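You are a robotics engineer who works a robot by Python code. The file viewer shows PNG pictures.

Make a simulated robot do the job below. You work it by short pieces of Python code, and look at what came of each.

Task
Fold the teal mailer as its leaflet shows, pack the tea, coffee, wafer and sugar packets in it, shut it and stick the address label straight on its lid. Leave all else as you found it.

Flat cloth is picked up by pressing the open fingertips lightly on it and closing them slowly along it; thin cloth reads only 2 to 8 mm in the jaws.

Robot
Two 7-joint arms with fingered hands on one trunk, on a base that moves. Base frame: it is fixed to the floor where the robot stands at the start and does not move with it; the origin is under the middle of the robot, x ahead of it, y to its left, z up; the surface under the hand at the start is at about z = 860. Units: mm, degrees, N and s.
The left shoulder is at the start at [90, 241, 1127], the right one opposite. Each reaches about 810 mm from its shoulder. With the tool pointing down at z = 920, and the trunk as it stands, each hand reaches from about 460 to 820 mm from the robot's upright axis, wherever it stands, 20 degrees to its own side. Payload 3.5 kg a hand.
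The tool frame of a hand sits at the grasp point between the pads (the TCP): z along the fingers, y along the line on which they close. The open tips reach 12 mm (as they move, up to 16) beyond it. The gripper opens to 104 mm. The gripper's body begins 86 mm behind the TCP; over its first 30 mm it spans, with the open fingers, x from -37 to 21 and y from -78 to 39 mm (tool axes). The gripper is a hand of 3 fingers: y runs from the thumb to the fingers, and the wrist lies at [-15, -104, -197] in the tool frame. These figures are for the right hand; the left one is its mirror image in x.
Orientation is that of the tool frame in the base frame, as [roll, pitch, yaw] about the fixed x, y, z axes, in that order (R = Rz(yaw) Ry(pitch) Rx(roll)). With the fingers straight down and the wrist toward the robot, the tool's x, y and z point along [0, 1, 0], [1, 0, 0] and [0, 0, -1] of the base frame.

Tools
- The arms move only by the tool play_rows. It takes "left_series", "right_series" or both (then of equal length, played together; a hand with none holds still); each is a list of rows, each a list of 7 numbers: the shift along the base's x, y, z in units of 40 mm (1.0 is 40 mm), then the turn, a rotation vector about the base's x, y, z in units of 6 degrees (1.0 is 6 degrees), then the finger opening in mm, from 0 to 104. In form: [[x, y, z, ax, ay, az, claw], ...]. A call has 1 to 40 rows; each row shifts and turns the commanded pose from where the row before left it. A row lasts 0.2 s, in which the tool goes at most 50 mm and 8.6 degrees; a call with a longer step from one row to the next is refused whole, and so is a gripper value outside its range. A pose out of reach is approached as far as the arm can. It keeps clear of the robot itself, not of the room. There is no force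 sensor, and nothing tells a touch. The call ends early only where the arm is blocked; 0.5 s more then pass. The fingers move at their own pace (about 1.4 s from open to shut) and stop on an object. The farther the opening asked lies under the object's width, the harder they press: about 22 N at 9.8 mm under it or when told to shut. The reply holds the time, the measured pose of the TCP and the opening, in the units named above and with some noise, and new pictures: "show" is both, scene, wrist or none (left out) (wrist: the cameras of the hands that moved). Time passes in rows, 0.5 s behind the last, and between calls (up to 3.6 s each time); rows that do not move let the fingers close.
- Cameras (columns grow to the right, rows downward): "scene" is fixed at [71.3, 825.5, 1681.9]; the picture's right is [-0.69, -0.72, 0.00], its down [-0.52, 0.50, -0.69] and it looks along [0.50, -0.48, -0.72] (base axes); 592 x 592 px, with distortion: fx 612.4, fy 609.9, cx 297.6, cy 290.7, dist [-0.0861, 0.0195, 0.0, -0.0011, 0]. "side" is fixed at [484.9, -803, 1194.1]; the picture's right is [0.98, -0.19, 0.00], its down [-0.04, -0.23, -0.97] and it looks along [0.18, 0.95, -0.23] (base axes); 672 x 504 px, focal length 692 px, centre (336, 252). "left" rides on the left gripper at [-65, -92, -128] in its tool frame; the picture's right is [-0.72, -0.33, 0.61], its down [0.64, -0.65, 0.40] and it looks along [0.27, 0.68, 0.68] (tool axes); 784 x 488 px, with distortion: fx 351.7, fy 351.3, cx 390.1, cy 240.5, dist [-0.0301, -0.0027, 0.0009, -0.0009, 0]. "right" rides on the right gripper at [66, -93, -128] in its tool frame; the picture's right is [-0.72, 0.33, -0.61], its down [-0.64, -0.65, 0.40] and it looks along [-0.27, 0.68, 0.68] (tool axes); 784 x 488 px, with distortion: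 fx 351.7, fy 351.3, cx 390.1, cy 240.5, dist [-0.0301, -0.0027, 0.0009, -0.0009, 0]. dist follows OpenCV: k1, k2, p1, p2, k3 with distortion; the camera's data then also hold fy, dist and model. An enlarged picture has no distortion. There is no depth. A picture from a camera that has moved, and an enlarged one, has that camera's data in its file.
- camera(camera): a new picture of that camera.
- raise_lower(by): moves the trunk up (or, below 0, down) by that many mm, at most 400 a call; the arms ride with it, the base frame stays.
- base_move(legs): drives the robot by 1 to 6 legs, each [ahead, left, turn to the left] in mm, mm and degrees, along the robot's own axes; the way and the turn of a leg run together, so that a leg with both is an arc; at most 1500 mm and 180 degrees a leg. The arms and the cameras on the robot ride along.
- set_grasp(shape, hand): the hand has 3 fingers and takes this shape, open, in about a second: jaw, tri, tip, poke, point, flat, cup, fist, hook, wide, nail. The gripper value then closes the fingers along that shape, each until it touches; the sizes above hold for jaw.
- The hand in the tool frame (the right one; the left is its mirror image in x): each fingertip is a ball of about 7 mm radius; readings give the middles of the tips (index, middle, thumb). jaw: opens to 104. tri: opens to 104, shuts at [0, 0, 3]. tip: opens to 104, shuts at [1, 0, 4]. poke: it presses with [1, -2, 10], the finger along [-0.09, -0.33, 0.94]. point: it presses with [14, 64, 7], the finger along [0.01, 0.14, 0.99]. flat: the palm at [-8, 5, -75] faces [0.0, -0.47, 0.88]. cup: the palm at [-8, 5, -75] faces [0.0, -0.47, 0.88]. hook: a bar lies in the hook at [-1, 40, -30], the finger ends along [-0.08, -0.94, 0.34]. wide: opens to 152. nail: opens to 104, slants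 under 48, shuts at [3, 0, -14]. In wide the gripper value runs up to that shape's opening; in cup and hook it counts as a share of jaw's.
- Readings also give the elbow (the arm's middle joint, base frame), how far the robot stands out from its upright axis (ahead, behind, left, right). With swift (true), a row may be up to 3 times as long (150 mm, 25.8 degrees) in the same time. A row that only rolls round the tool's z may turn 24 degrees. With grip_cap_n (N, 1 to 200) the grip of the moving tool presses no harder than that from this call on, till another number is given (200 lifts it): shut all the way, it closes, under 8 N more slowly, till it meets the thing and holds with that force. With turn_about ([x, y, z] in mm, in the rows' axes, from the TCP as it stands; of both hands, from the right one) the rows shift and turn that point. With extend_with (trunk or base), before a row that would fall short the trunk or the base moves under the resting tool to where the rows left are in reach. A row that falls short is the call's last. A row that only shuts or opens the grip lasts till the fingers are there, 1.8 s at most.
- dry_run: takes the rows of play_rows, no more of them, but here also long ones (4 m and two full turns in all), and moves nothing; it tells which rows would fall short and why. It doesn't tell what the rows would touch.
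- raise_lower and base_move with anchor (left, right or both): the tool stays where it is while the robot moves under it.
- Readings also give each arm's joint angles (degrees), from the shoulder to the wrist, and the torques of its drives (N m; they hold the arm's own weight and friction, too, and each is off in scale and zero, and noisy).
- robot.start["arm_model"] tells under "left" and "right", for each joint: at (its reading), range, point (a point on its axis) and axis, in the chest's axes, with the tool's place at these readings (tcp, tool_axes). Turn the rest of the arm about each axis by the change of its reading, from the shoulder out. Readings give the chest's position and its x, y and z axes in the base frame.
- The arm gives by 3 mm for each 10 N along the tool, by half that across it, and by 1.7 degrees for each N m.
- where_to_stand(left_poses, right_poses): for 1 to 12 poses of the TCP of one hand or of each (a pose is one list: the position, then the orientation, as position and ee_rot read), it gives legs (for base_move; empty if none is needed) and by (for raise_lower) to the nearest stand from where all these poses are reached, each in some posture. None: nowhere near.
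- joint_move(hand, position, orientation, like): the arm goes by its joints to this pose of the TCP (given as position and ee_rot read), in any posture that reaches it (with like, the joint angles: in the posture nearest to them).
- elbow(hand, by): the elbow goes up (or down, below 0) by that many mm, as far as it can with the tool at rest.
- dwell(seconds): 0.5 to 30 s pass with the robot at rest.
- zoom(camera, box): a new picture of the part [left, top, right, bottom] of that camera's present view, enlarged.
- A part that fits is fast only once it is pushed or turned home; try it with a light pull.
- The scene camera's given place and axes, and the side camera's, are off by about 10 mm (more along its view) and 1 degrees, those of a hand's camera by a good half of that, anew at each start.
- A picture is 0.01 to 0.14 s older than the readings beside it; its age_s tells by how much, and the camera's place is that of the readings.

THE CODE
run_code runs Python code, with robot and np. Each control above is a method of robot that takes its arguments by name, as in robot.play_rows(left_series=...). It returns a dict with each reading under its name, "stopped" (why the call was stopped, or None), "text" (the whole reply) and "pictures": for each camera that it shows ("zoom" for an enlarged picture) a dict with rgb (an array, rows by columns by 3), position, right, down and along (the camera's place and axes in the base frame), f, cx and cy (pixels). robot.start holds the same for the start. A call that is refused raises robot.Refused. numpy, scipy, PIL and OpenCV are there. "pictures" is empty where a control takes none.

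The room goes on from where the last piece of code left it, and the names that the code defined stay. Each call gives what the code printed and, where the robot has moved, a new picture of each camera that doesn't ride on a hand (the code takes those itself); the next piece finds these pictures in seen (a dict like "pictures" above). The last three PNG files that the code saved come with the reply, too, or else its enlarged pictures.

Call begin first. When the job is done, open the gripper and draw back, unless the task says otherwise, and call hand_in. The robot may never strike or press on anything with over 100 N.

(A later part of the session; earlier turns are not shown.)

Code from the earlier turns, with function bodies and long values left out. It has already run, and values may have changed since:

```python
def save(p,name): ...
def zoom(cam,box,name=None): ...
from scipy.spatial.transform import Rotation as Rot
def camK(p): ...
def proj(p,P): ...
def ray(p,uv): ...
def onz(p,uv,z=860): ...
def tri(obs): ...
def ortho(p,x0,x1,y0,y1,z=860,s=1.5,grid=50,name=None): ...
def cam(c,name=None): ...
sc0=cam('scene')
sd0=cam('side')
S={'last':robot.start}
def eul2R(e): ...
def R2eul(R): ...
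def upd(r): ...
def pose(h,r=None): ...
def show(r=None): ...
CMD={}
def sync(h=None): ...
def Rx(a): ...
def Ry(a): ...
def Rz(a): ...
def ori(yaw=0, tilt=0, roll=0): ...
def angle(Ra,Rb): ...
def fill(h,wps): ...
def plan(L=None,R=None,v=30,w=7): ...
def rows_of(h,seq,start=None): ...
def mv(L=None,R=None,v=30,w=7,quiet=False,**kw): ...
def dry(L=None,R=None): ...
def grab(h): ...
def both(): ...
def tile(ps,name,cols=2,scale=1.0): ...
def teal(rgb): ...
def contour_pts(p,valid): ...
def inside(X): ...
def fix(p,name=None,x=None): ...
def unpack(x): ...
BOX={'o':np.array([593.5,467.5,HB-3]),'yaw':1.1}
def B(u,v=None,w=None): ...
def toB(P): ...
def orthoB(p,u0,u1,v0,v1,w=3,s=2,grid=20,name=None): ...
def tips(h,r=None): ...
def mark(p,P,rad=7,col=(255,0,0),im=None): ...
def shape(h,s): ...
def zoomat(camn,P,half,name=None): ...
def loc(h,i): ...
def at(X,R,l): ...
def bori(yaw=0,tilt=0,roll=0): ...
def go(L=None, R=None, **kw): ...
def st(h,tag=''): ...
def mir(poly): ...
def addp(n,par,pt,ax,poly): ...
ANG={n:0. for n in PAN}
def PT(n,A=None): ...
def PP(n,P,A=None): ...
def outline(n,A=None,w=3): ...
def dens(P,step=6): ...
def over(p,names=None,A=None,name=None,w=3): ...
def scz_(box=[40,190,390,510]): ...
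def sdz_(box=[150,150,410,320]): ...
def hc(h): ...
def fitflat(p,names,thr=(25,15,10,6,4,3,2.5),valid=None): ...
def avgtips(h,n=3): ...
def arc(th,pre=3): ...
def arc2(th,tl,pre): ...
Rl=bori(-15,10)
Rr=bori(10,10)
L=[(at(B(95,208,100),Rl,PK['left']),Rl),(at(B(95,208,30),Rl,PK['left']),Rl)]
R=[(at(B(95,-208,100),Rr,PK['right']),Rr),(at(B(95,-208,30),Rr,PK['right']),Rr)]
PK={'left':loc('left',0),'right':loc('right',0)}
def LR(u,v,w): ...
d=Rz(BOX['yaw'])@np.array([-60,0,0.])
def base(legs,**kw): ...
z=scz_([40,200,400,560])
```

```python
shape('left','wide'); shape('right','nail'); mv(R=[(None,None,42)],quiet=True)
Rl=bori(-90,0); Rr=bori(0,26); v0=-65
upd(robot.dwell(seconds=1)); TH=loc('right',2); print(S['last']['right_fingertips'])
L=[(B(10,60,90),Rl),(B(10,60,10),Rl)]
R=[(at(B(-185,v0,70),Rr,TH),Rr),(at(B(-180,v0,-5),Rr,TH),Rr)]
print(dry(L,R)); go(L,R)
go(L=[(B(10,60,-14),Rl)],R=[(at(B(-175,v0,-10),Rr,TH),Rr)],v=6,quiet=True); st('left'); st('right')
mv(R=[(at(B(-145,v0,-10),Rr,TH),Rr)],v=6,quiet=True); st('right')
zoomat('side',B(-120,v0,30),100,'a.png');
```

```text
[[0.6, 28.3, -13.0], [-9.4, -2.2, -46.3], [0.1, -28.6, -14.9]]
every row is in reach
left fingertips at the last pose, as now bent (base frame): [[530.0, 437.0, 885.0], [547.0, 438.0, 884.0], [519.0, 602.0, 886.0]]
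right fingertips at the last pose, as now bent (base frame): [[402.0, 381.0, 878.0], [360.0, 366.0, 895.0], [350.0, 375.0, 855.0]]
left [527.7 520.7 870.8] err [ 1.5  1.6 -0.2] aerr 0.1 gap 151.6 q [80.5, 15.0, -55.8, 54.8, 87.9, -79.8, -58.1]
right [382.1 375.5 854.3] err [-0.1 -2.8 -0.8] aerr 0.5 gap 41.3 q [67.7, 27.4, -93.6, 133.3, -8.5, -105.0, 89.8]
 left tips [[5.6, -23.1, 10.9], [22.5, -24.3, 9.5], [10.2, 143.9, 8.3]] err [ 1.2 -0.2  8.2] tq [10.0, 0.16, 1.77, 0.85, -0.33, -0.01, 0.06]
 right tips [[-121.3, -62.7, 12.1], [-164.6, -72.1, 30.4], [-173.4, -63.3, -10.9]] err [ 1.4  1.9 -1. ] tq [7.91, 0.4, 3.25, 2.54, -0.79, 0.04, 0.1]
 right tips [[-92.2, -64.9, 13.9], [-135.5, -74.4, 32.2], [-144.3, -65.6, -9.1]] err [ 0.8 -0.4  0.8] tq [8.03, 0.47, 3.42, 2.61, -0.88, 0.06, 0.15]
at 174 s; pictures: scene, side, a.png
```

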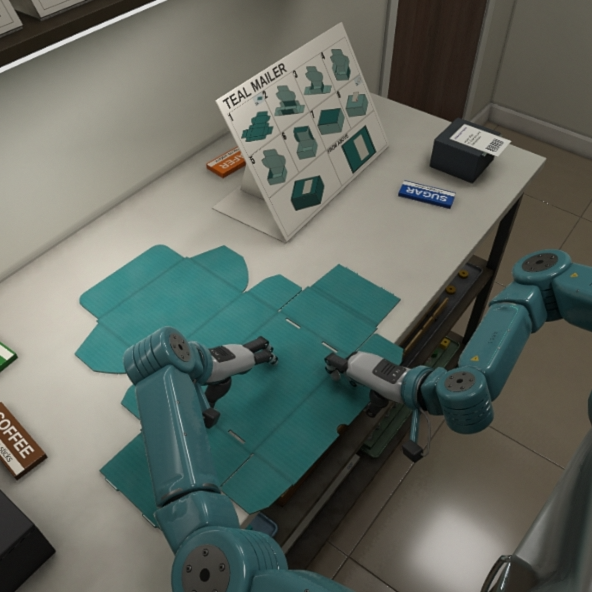

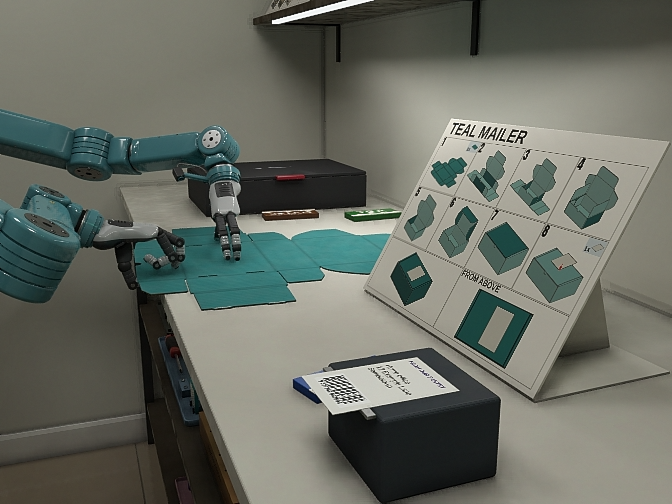

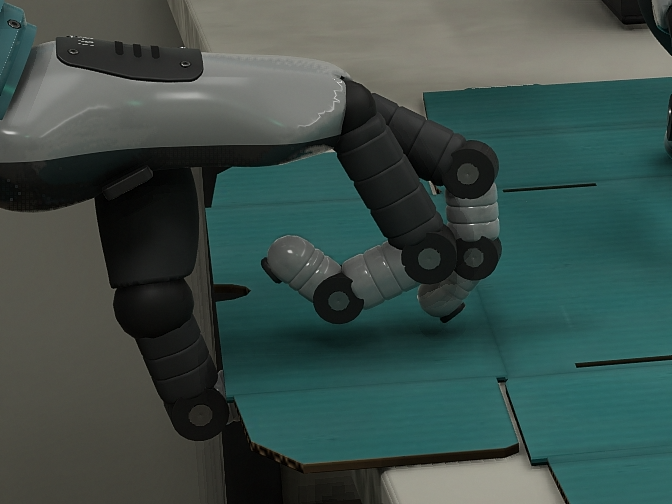

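```python
def farc(th,r=67,tl=26):
    t=np.radians(th); R_=bori(0,tl)
    X=B(-76.5-r*np.cos(t)-9*np.sin(t),v0,1.5+r*np.sin(t)-9*np.cos(t))
    return (at(X,R_,TH),R_)
ims=[]
for a,b in [(0,45),(45,90)]:
    mv(R=[farc(t,tl=26-t*0.12) for t in np.arange(a,b+.1,5)],quiet=True); st('right',b)
    ims.append(zoomat('side',B(-90,v0,40),120))
tile(ims,'a.png')
```

```text
45 right tips [[-76.6, -62.7, 60.8], [-118.2, -72.1, 82.7], [-131.4, -60.8, 41.9]] err [-0.4  1.9 -0. ] tq [10.92, -1.86, 5.32, 2.19, -1.79, 0.47, 0.33]
90 right tips [[-30.3, -64.0, 81.2], [-69.5, -73.3, 107.2], [-86.1, -61.2, 68.3]] err [-0.3  0.6 -0.3] tq [11.41, -0.68, 4.99, 1.22, -1.37, 0.33, 0.16]
at 180 s; pictures: scene, side, a.png
```

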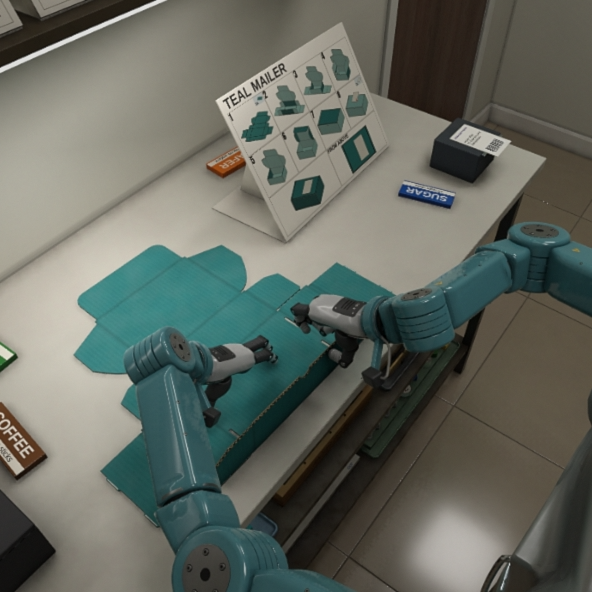

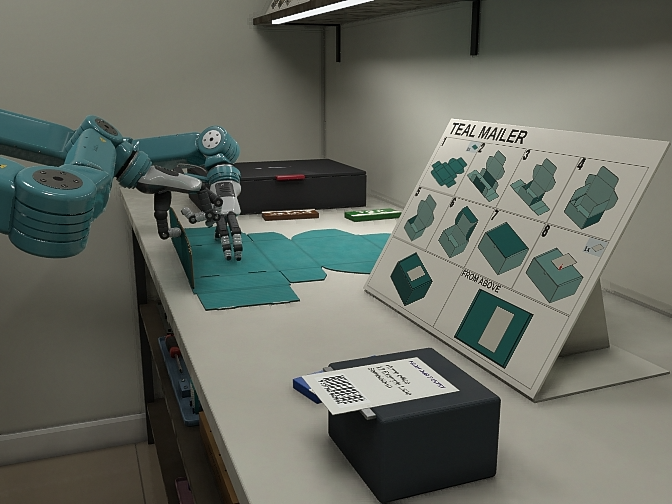

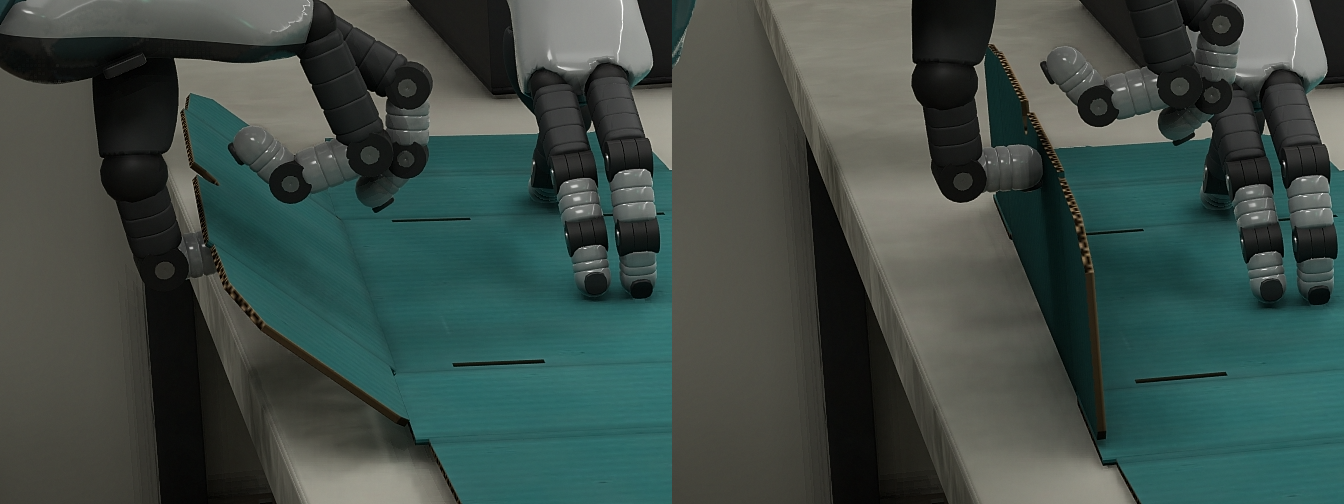

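```python
z=scz_([40,200,400,560]); fitflat(z,['tuck','dustL','dustR','ebR','inR'],thr=(10,6,4,3))
mv(R=[farc(t,tl=15) for t in np.arange(95,112.1,4.25)],quiet=True); st('right')
ANG['front']=112; ims=[over(zoomat('side',B(-70,-120,40),100),['front','efR','sideR','base'])]
mv(R=[farc(t,tl=15) for t in np.arange(105,54,-10)],quiet=True); st('right')
upd(robot.dwell(seconds=1))
ANG['front']=90; zz=zoomat('side',B(-70,-120,40),100); ims.append(over(zz,['front','efR','sideR','base']))
tile(ims,'a.png')
```

```text
fit [524.3 458.2   6.5] inl 549 / 568 rms 0.85
 right tips [[-4.3, -62.2, 81.9], [-43.6, -71.6, 107.7], [-60.1, -59.5, 68.8]] err [-0.2  2.4  1.9] tq [11.02, 0.2, 4.68, 0.96, -1.33, 0.4, 0.12]
 right tips [[-65.9, -63.3, 65.4], [-105.2, -72.6, 91.3], [-121.1, -61.4, 52.6]] err [0.8 1.5 1.3] tq [9.2, 0.11, 3.98, 1.67, -0.55, 0.13, 0.03]
at 183 s; pictures: scene, side, a.png
```

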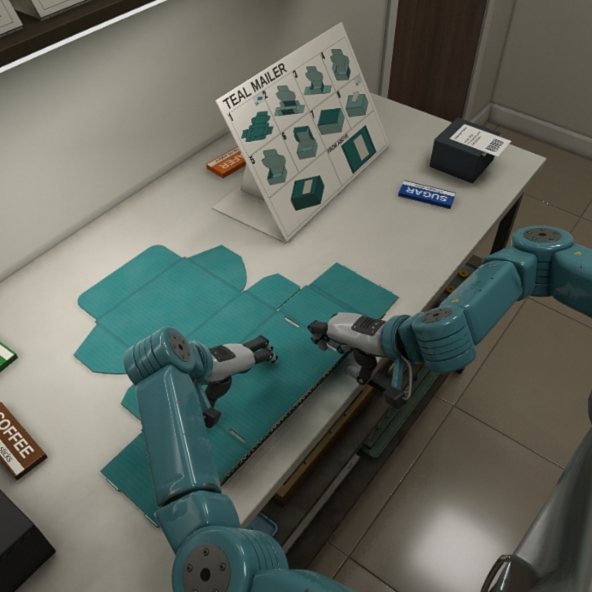

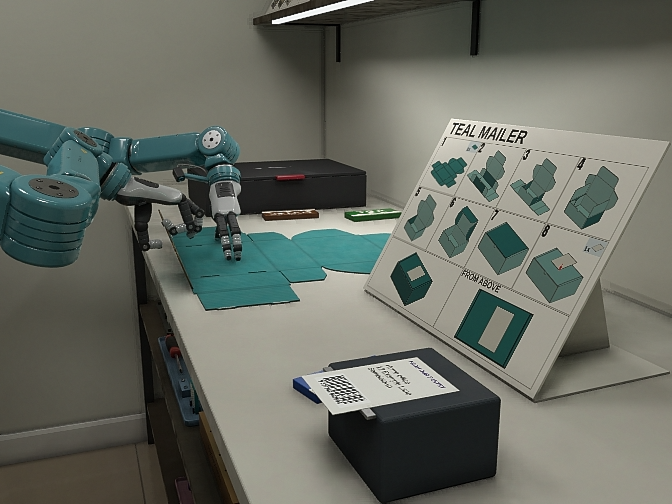

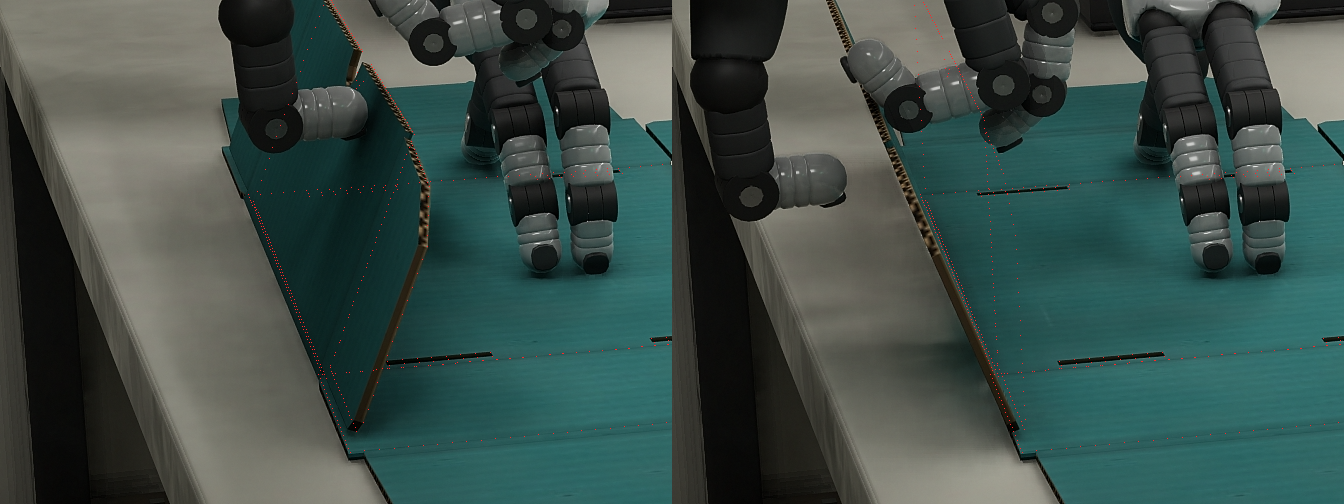

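```python
def angfit(p,hinge,panel,flat,uv,rng=(-20,200)):
    best=None
    for a in np.arange(rng[0],rng[1],0.5):
        A=dict(ANG); A[hinge]=a
        e=np.linalg.norm(proj(p,B(PP(panel,flat,A)))[0]-uv)
        if best is None or e<best[1]: best=(a,round(e,1))
    return best
print(angfit(zz,'front','efR',[-138,-187,1.5],[263,252]))
upd(robot.dwell(seconds=5))
ANG['front']=70; zz=zoomat('side',B(-70,-120,40),100); over(zz,['front','efR','sideR','base'],name='a.png');
```

```text
(np.float64(70.5), np.float64(1.0))
at 188 s; pictures: scene, side, a.png
```

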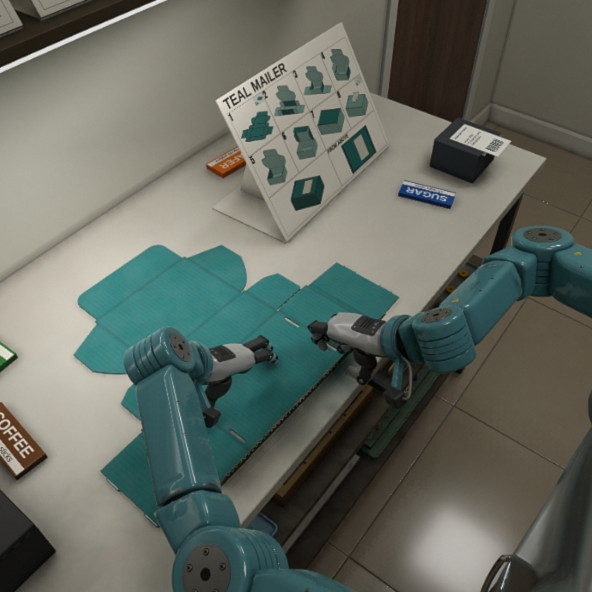

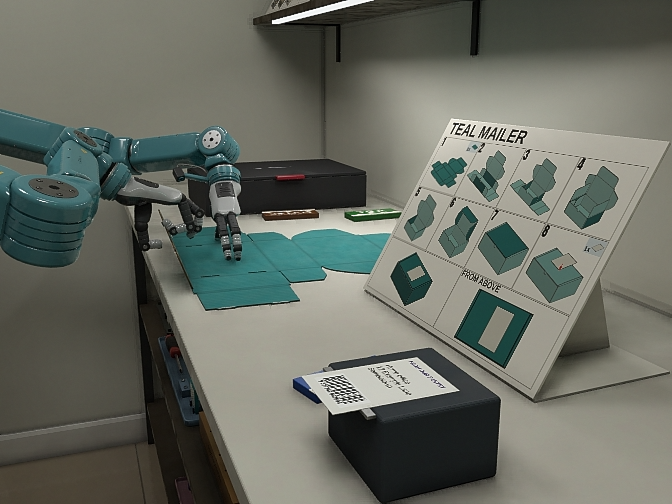

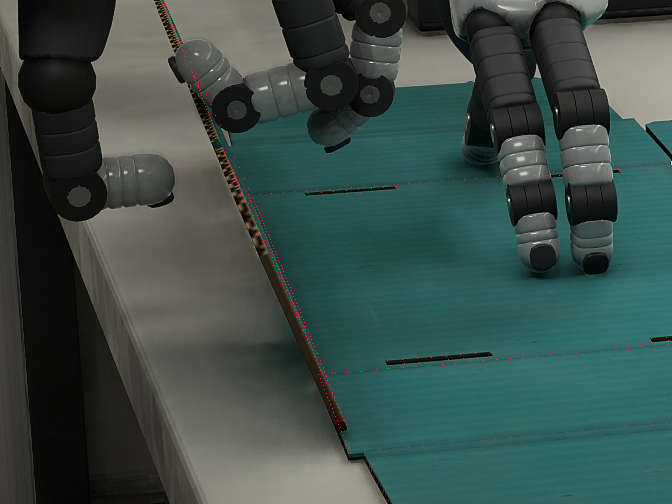

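```python
mv(R=[farc(t,tl=12) for t in np.arange(66,136.1,7)],quiet=True); st('right')
ANG['front']=136; ims=[over(zoomat('side',B(-70,-120,40),100),['front','efR','sideR','base'])]
mv(R=[farc(t,tl=12) for t in np.arange(126,69,-8)],quiet=True); st('right')
ANG['front']=90; zz=zoomat('side',B(-70,-120,40),100); ims.append(over(zz,['front','efR','sideR','base']))
tile(ims,'a.png')
```

```text
right tips [[21.0, -64.0, 65.8], [-16.7, -73.2, 93.9], [-36.2, -63.6, 56.2]] err [-0.6  0.5  1.3] tq [11.2, 0.66, 4.48, 0.47, -1.59, 0.52, 0.15]
 right tips [[-49.9, -62.8, 73.9], [-87.8, -72.1, 101.7], [-107.1, -62.3, 64.0]] err [1.8 2.1 2.4] tq [8.37, -0.59, 3.02, 1.51, 0.09, 0.08, 0.07]
at 193 s; pictures: scene, side, a.png
```

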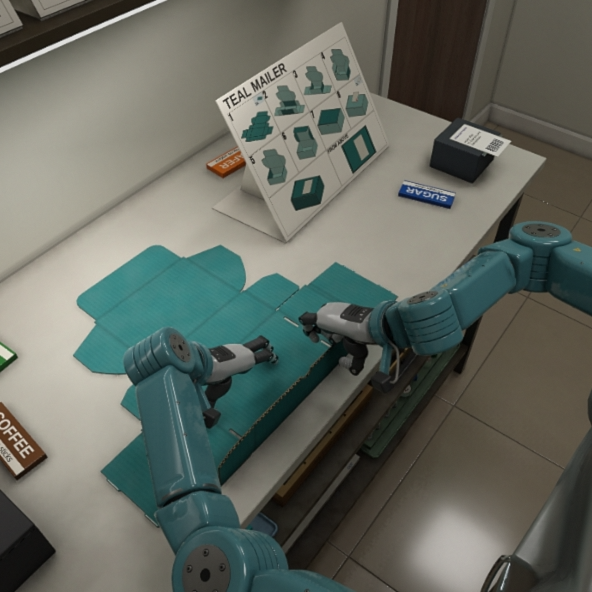

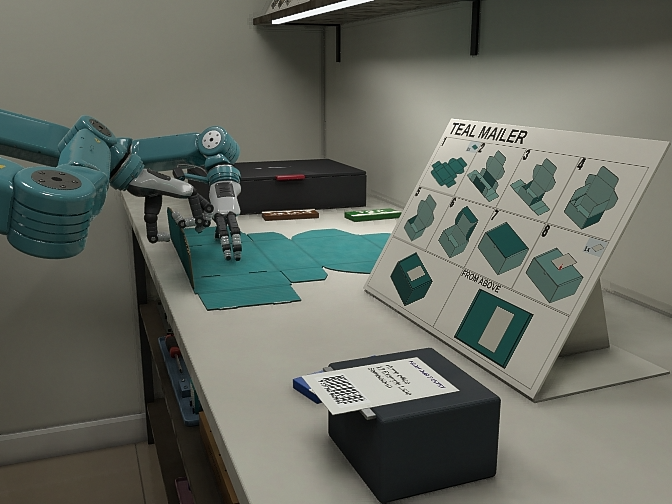

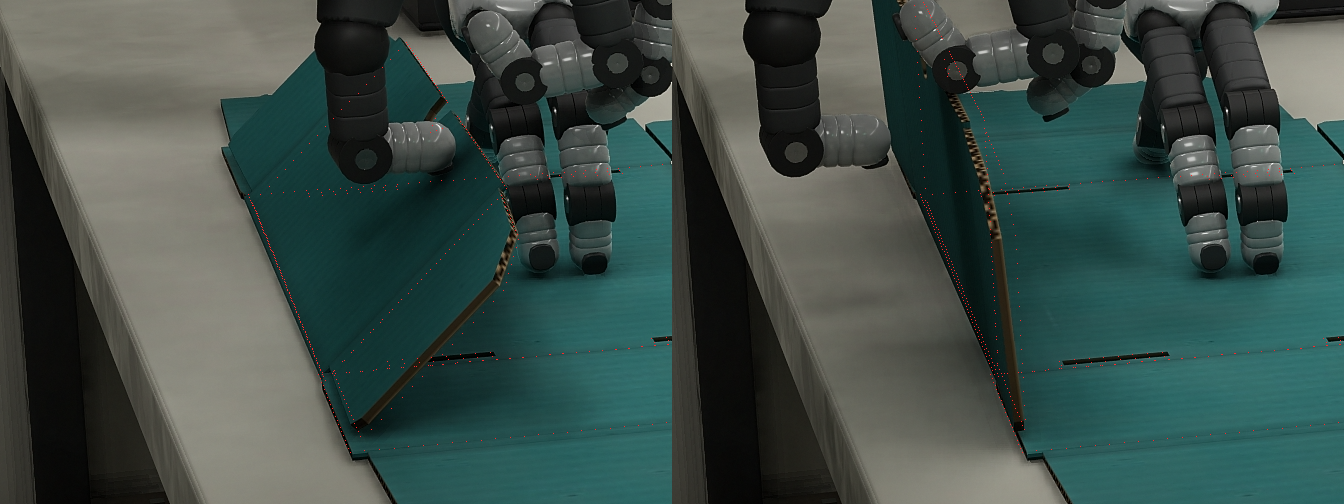

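```python
z=scz_([40,200,400,560]); fitflat(z,['tuck','dustL','dustR','ebR','inR'],thr=(10,6,4,3))
print(angfit(zz,'front','efR',[-138,-187,1.5],[325,238]))
print(angfit(zz,'front','efR',[-138,-187,1.5],[499,280]))
```

```text
fit [525.1 458.2   6.8] inl 553 / 568 rms 0.81
(np.float64(85.0), np.float64(1.0))
(np.float64(133.5), np.float64(1.2))
at 193 s; pictures: 262_zoom.png
```

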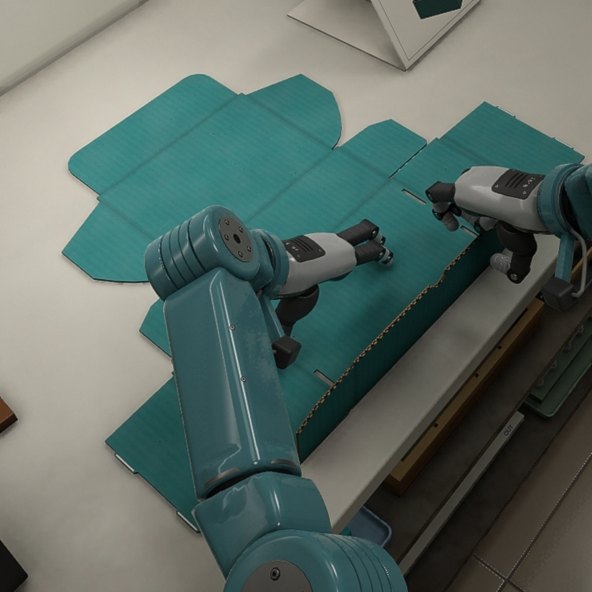

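```python
IX=loc('right',0); print(S['last']['right_fingertips'])
def iarc(th,r=66,tl=5):
    t=np.radians(th); R_=bori(0,tl)
    X=B(-76.5-r*np.cos(t)+9.5*np.sin(t),v0,1.5+r*np.sin(t)+9.5*np.cos(t))
    return (at(X,R_,IX),R_)
mv(R=[iarc(t) for t in [95,85,75,65,55,45,35,25]],quiet=True); st('right')
ANG['front']=25; ims=[over(zoomat('side',B(-90,-120,40),100),['front','efR','sideR','base'])]
mv(R=[iarc(t) for t in [35,45,55,65,75,85,95]],quiet=True); st('right')
ANG['front']=85; zz=zoomat('side',B(-90,-120,40),100); ims.append(over(zz,['front','efR','sideR','base']))
tile(ims,'a.png')
```

```text
[[0.6, 28.3, -13.0], [-8.7, -2.8, -48.3], [0.9, -29.7, -15.5]]
 right tips [[-129.7, -64.5, 40.8], [-165.4, -73.5, 70.5], [-188.7, -63.6, 37.4]] err [1.5 1.1 1.9] tq [8.01, -0.32, 3.05, 2.08, -0.14, 0.16, 0.06]
 right tips [[-63.5, -63.5, 77.2], [-97.6, -73.1, 106.2], [-121.0, -63.8, 73.0]] err [-2.1  1.2  9.2] tq [6.77, 1.37, 1.25, -1.49, -1.09, 0.52, 0.22]
at 198 s; pictures: scene, side, a.png
```

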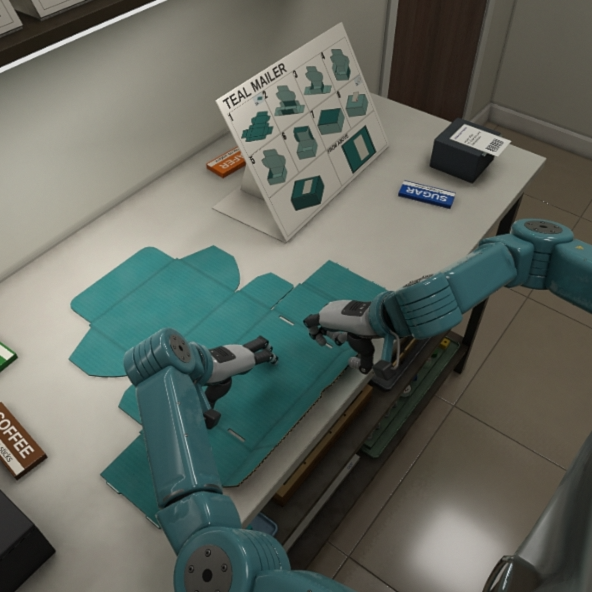

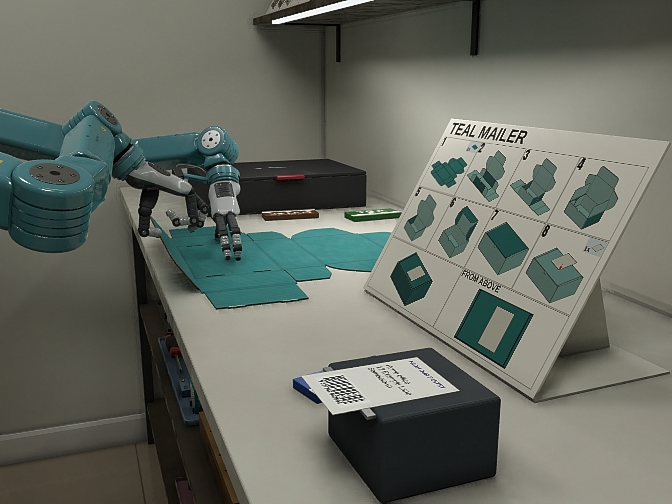

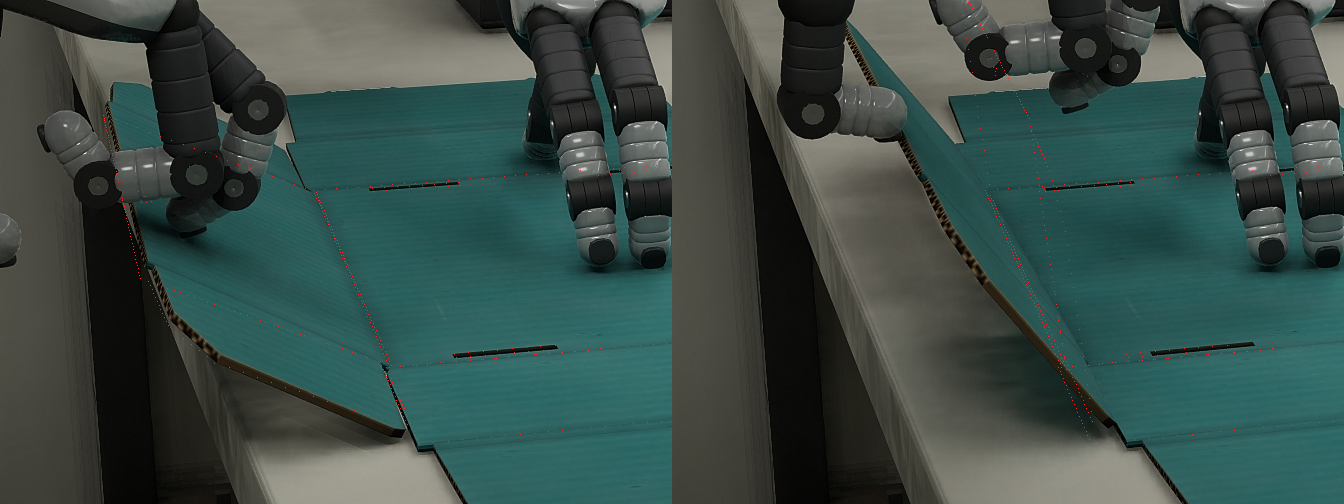

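```python
mv(R=[(CMD['right']['p']+Rz(BOX['yaw'])@np.array([-12,0,22]),None),(CMD['right']['p']+Rz(BOX['yaw'])@np.array([-30,0,40]),None)],v=10,quiet=True)
z=scz_([40,200,400,560]); fitflat(z,['tuck','dustL','dustR','ebR','inR'],thr=(15,10,6,4,3))
ANG['front']=60; zz=zoomat('side',B(-90,-120,40),100); over(zz,['front','efR','sideR','base'],name='a.png');
```

```text
fit [529.5 460.2   8.5] inl 533 / 568 rms 0.80
at 199 s; pictures: scene, side, a.png
```

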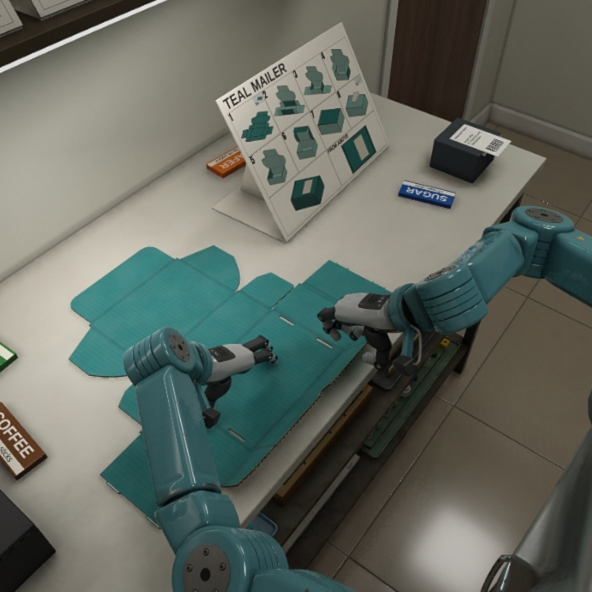

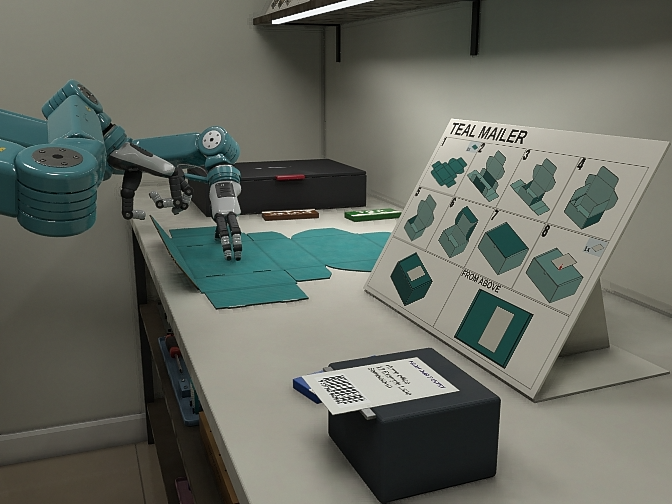

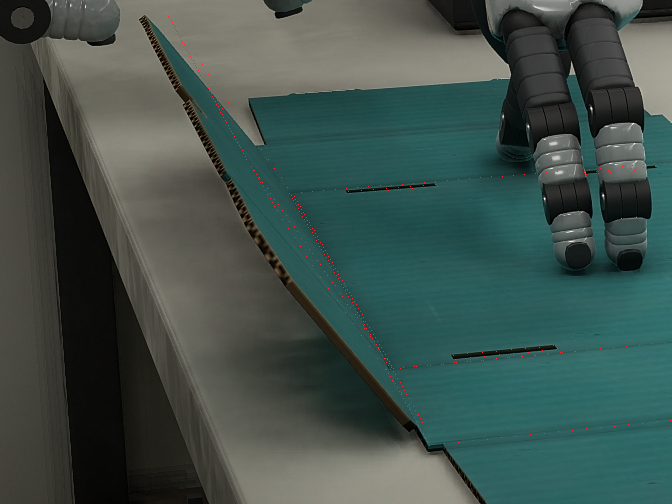

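```python
AM=robot.start['arm_model']
def chest(r=None):
    r=r or S['last']; return np.array(r['chest position'],float),np.array(r['chest axes'],float).T
def fk(h,q,ch=None):
    m=AM[h]; R=np.eye(3); t=np.zeros(3); pts=[]; axs=[]
    for i in range(7):
        p=R@np.array(m['point'][i])+t; a=R@np.array(m['axis'][i]); a=a/np.linalg.norm(a); pts.append(p); axs.append(a)
        Q=Rot.from_rotvec(np.radians(q[i]-m['at'][i])*a).as_matrix(); R=Q@R; t=Q@(t-p)+p
    c,C=ch or chest()
    return c+C@(R@np.array(m['tcp'])+t), C@R@np.array(m['tool_axes']).T, c+np.array(pts)@C.T, np.array(axs)@C.T
for h in ('left','right'):
    P,Rm,pts,axs=fk(h,S['last'][h+'_joint angles']); print(P,pose(h)[0],angle(Rm,pose(h)[1])); print(pts)
def lever(h,X,n):
    P,Rm,pts,axs=fk(h,S['last'][h+'_joint angles']); return np.array([np.dot(np.cross(axs[i],(X-pts[i])/1000),n) for i in range(7)])
def tq(h): return np.array(S['last'][h+'_joint torques'])
TH=loc('right',2)
go(R=[(at(B(-160,v0,90),bori(0,15),TH),bori(0,15)),farc(30,r=85,tl=20),farc(35,tl=20)],quiet=True)
LOG=[]
for t in [45,60,75,90,105,120,130,141]:
    mv(R=[farc(t,tl=20-t*0.06)],v=8,quiet=True)
    n=Rz(BOX['yaw'])@np.array([np.sin(np.radians(t)),0,np.cos(np.radians(t))])
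    LOG.append((t,tq('right'),lever('right',tips('right')[2],n)))
upd(robot.dwell(seconds=3)); print(tq('right'))
ANG['front']=141; ims=[over(zoomat('side',B(-70,-120,40),100),['front','efR','sideR','base'])]
mv(R=[farc(t,tl=12) for t in np.arange(133,75,-8)],quiet=True)
ANG['front']=88; zz=zoomat('side',B(-70,-120,40),100); ims.append(over(zz,['front','efR','sideR','base']))
tile(ims,'a.png')
np.set_printoptions(precision=2)
for l in LOG: print(*l)
print(tq('right')); np.set_printoptions(precision=1)
```

```text
[527.2 516.6 853.9] [528.5 517.6 855.1] 0.07871441935919316
[[  -1.8  579.7 1127. ]
 [  -7.2  646.5 1127. ]
 [  71.3  677.1 1094.2]
 [ 268.3  725.9 1029.4]
 [ 360.   708.  1025.3]
 [ 528.7  625.4 1049.3]
 [ 532.9  591.8 1006. ]]
[416.4 380.2 952.7] [416.5 380.6 953.2] 0.0705127493231017
[[  26.5  233.9 1127. ]
 [  31.9  167.1 1127. ]
 [ 113.2  134.6 1104. ]
 [ 314.6   84.4 1055.9]
 [ 328.4  173.5 1081. ]
 [ 298.1  350.8 1140.3]
 [ 334.6  355.1 1099.4]]
[ 9.9  1.4  3.3  0.1 -1.   0.1  0. ]
45 [ 9.24  0.68  3.78  1.81 -0.78  0.14  0.14] [ 0.44  0.04  0.36 -0.1  -0.2   0.02  0.02]
60 [ 9.97 -0.5   4.32  1.35 -0.76  0.12  0.07] [ 0.39  0.09  0.31 -0.17 -0.2   0.02  0.02]
75 [10.44  0.31  4.49  1.5  -1.15  0.15  0.17] [ 0.3   0.12  0.24 -0.22 -0.18  0.02  0.01]
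90 [11.22  0.13  4.91  1.03 -1.11  0.33  0.07] [ 0.2   0.14  0.14 -0.25 -0.16  0.02  0.01]
105 [11.36  1.05  4.82  0.9  -1.26  0.35  0.1 ] [ 0.07  0.15  0.04 -0.26 -0.12  0.02  0.01]
120 [11.24  0.5   4.64  0.92 -1.11  0.47  0.13] [-0.06  0.15 -0.06 -0.25 -0.08  0.01  0.  ]
130 [11.44  0.68  4.61  1.04 -1.17  0.48  0.17] [-0.15  0.14 -0.13 -0.24 -0.06 -0.    0.  ]
141 [ 9.96  0.36  3.69  0.01 -1.14  0.39  0.17] [-0.25  0.13 -0.19 -0.22 -0.02 -0.01 -0.  ]
[ 9.78 -0.2   4.19  1.47 -0.56  0.18  0.08]
at 214 s; pictures: scene, side, a.png
```

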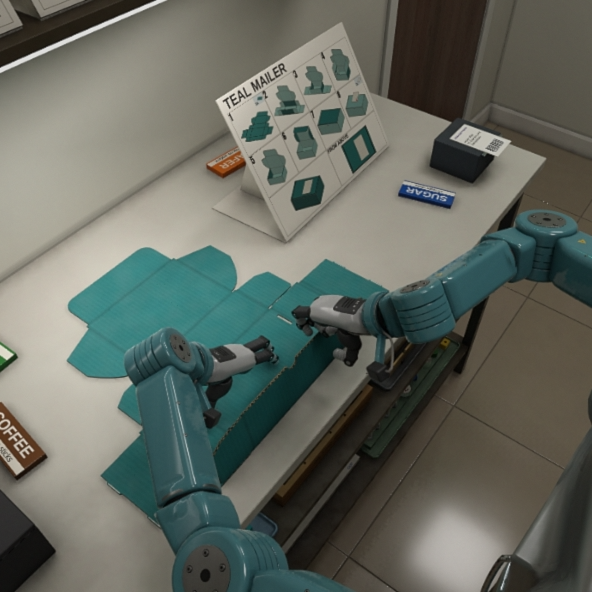

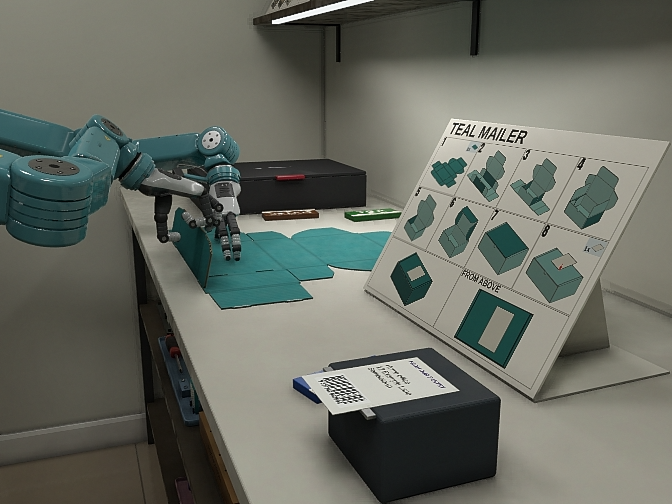

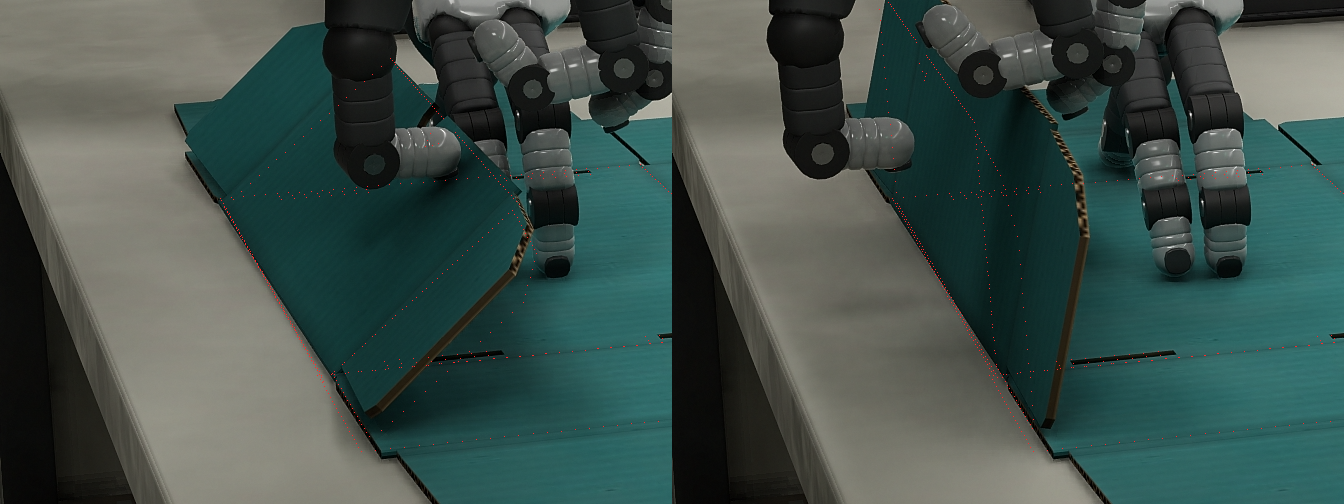

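```python
z=scz_([40,200,400,560]); fitflat(z,['tuck','dustL','dustR','ebR','inR'],thr=(15,10,6,4,3))
print(angfit(zz,'front','efR',[-138,-187,1.5],[412,236]))
upd(robot.dwell(seconds=10))
ANG['front']=100; zz=zoomat('side',B(-70,-120,40),100); over(zz,['front','efR','sideR','base'],name='a.png');
over(zoomat('scene',B(-60,0,40),220),['front','efR','efL','sideR','base'],name='b.png');
```

```text
fit [532.3 460.4   9.4] inl 555 / 568 rms 0.84
(np.float64(101.5), np.float64(1.0))
at 224 s; pictures: scene, side, a.png, b.png
```

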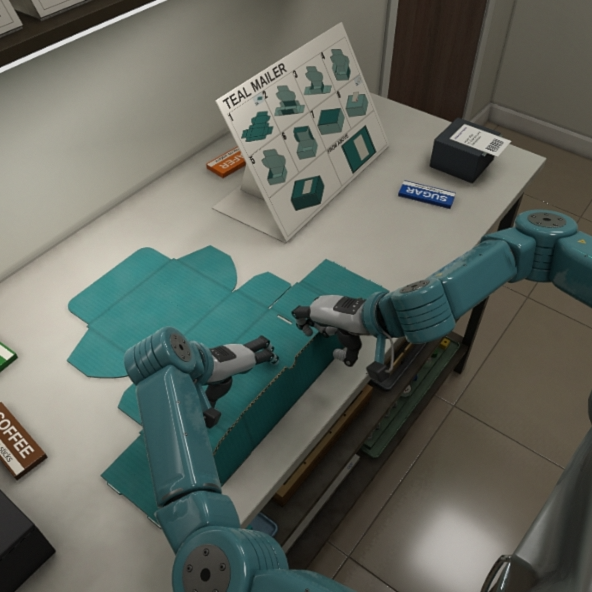

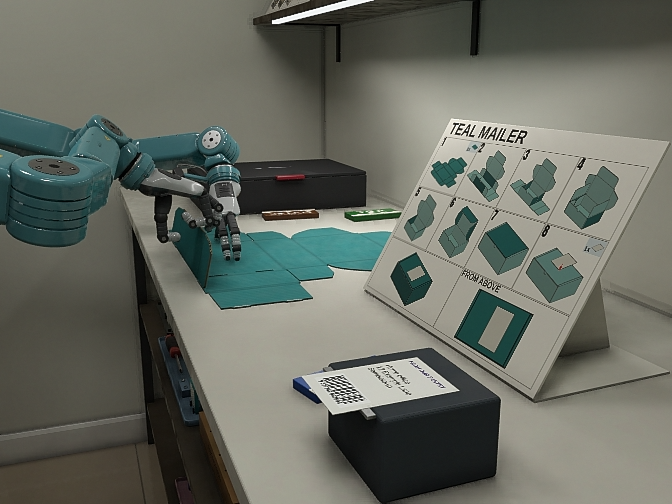

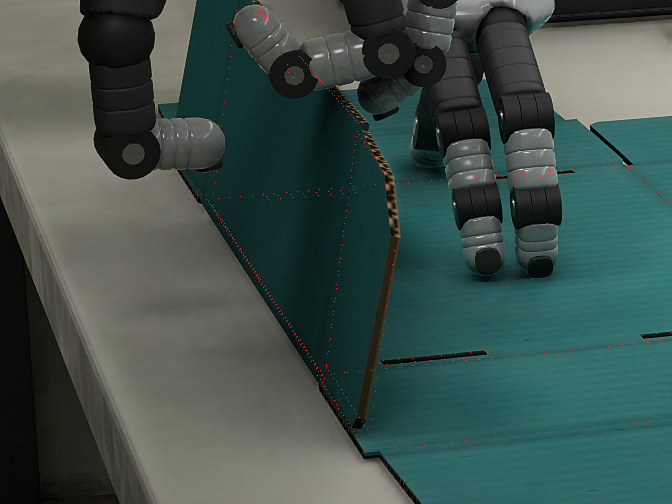

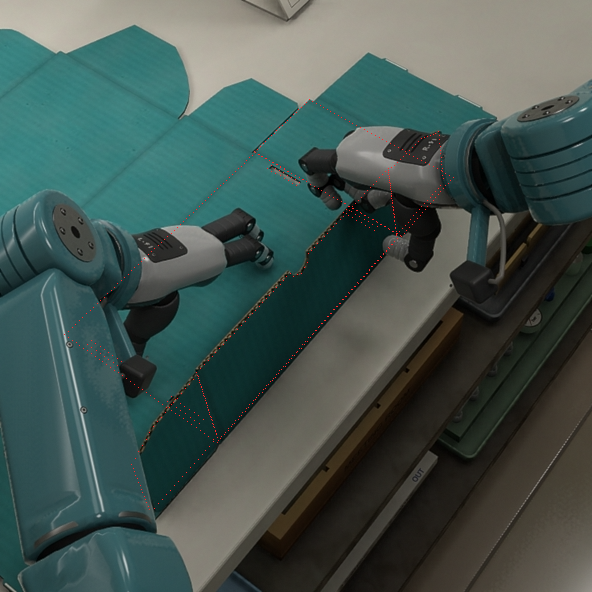

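```python
sync('left')
mv(L=[(CMD['left']['p']+[6,0,15],None),(CMD['left']['p']+[30,20,150],None)],R=[(CMD['right']['p']+[-10,0,5],None),(CMD['right']['p']+[-10,-40,90],None)],quiet=True)
s0=fix(dict(sc0,hand='scene')); d0=fix(dict(sd0,hand='side'))
print('leaflet TL',tri([(s0,(216,101)),(d0,(450,119))]),'BL',tri([(s0,(287,241)),(d0,(364,290))]),'TR',tri([(s0,(341,23)),(d0,(670,141))]))
print('case bottom corners',onz(d0,[[207,217],[366,207]],861), onz(s0,[[55,550]],861))
c,D=ray(d0,[[200,178],[187,165],[367,171]]); X=onz(d0,[[207,217]],861)[0]
print([c+d*(X[1]-c[1])/d[1] for d in D[:1]])
# shelf front edge: plane from the side view crossed with rays of the scene view
c,D=ray(d0,[[256,18],[275,0]]); n=np.cross(D[0],D[1]); c2,D2=ray(s0,[[0,62],[150,0]])
print('shelf',[c2+d*np.dot(c-c2,n)/np.dot(d,n) for d in D2])
save(hc('left'),'a.png'); save(hc('right'),'b.png')
```

```text
leaflet TL (array([ 877.2,  248.6, 1125.9]), [0.2, 0.2]) BL (array([733.4, 214.3, 864.9]), [0.9, 0.9]) TR (array([ 961.9, -162.5, 1125.2]), [1.6, 1.6])
case bottom corners [[501.5 869.7 861. ]
 [908.6 920.8 861. ]] [[504.5 850.8 861. ]]
[array([489.5, 869.7, 955.9])]
shelf [array([ 711. ,  634.2, 1389.9]), array([ 719.1,  442.4, 1397.8])]
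at 226 s; pictures: scene, side, a.png, b.png
```

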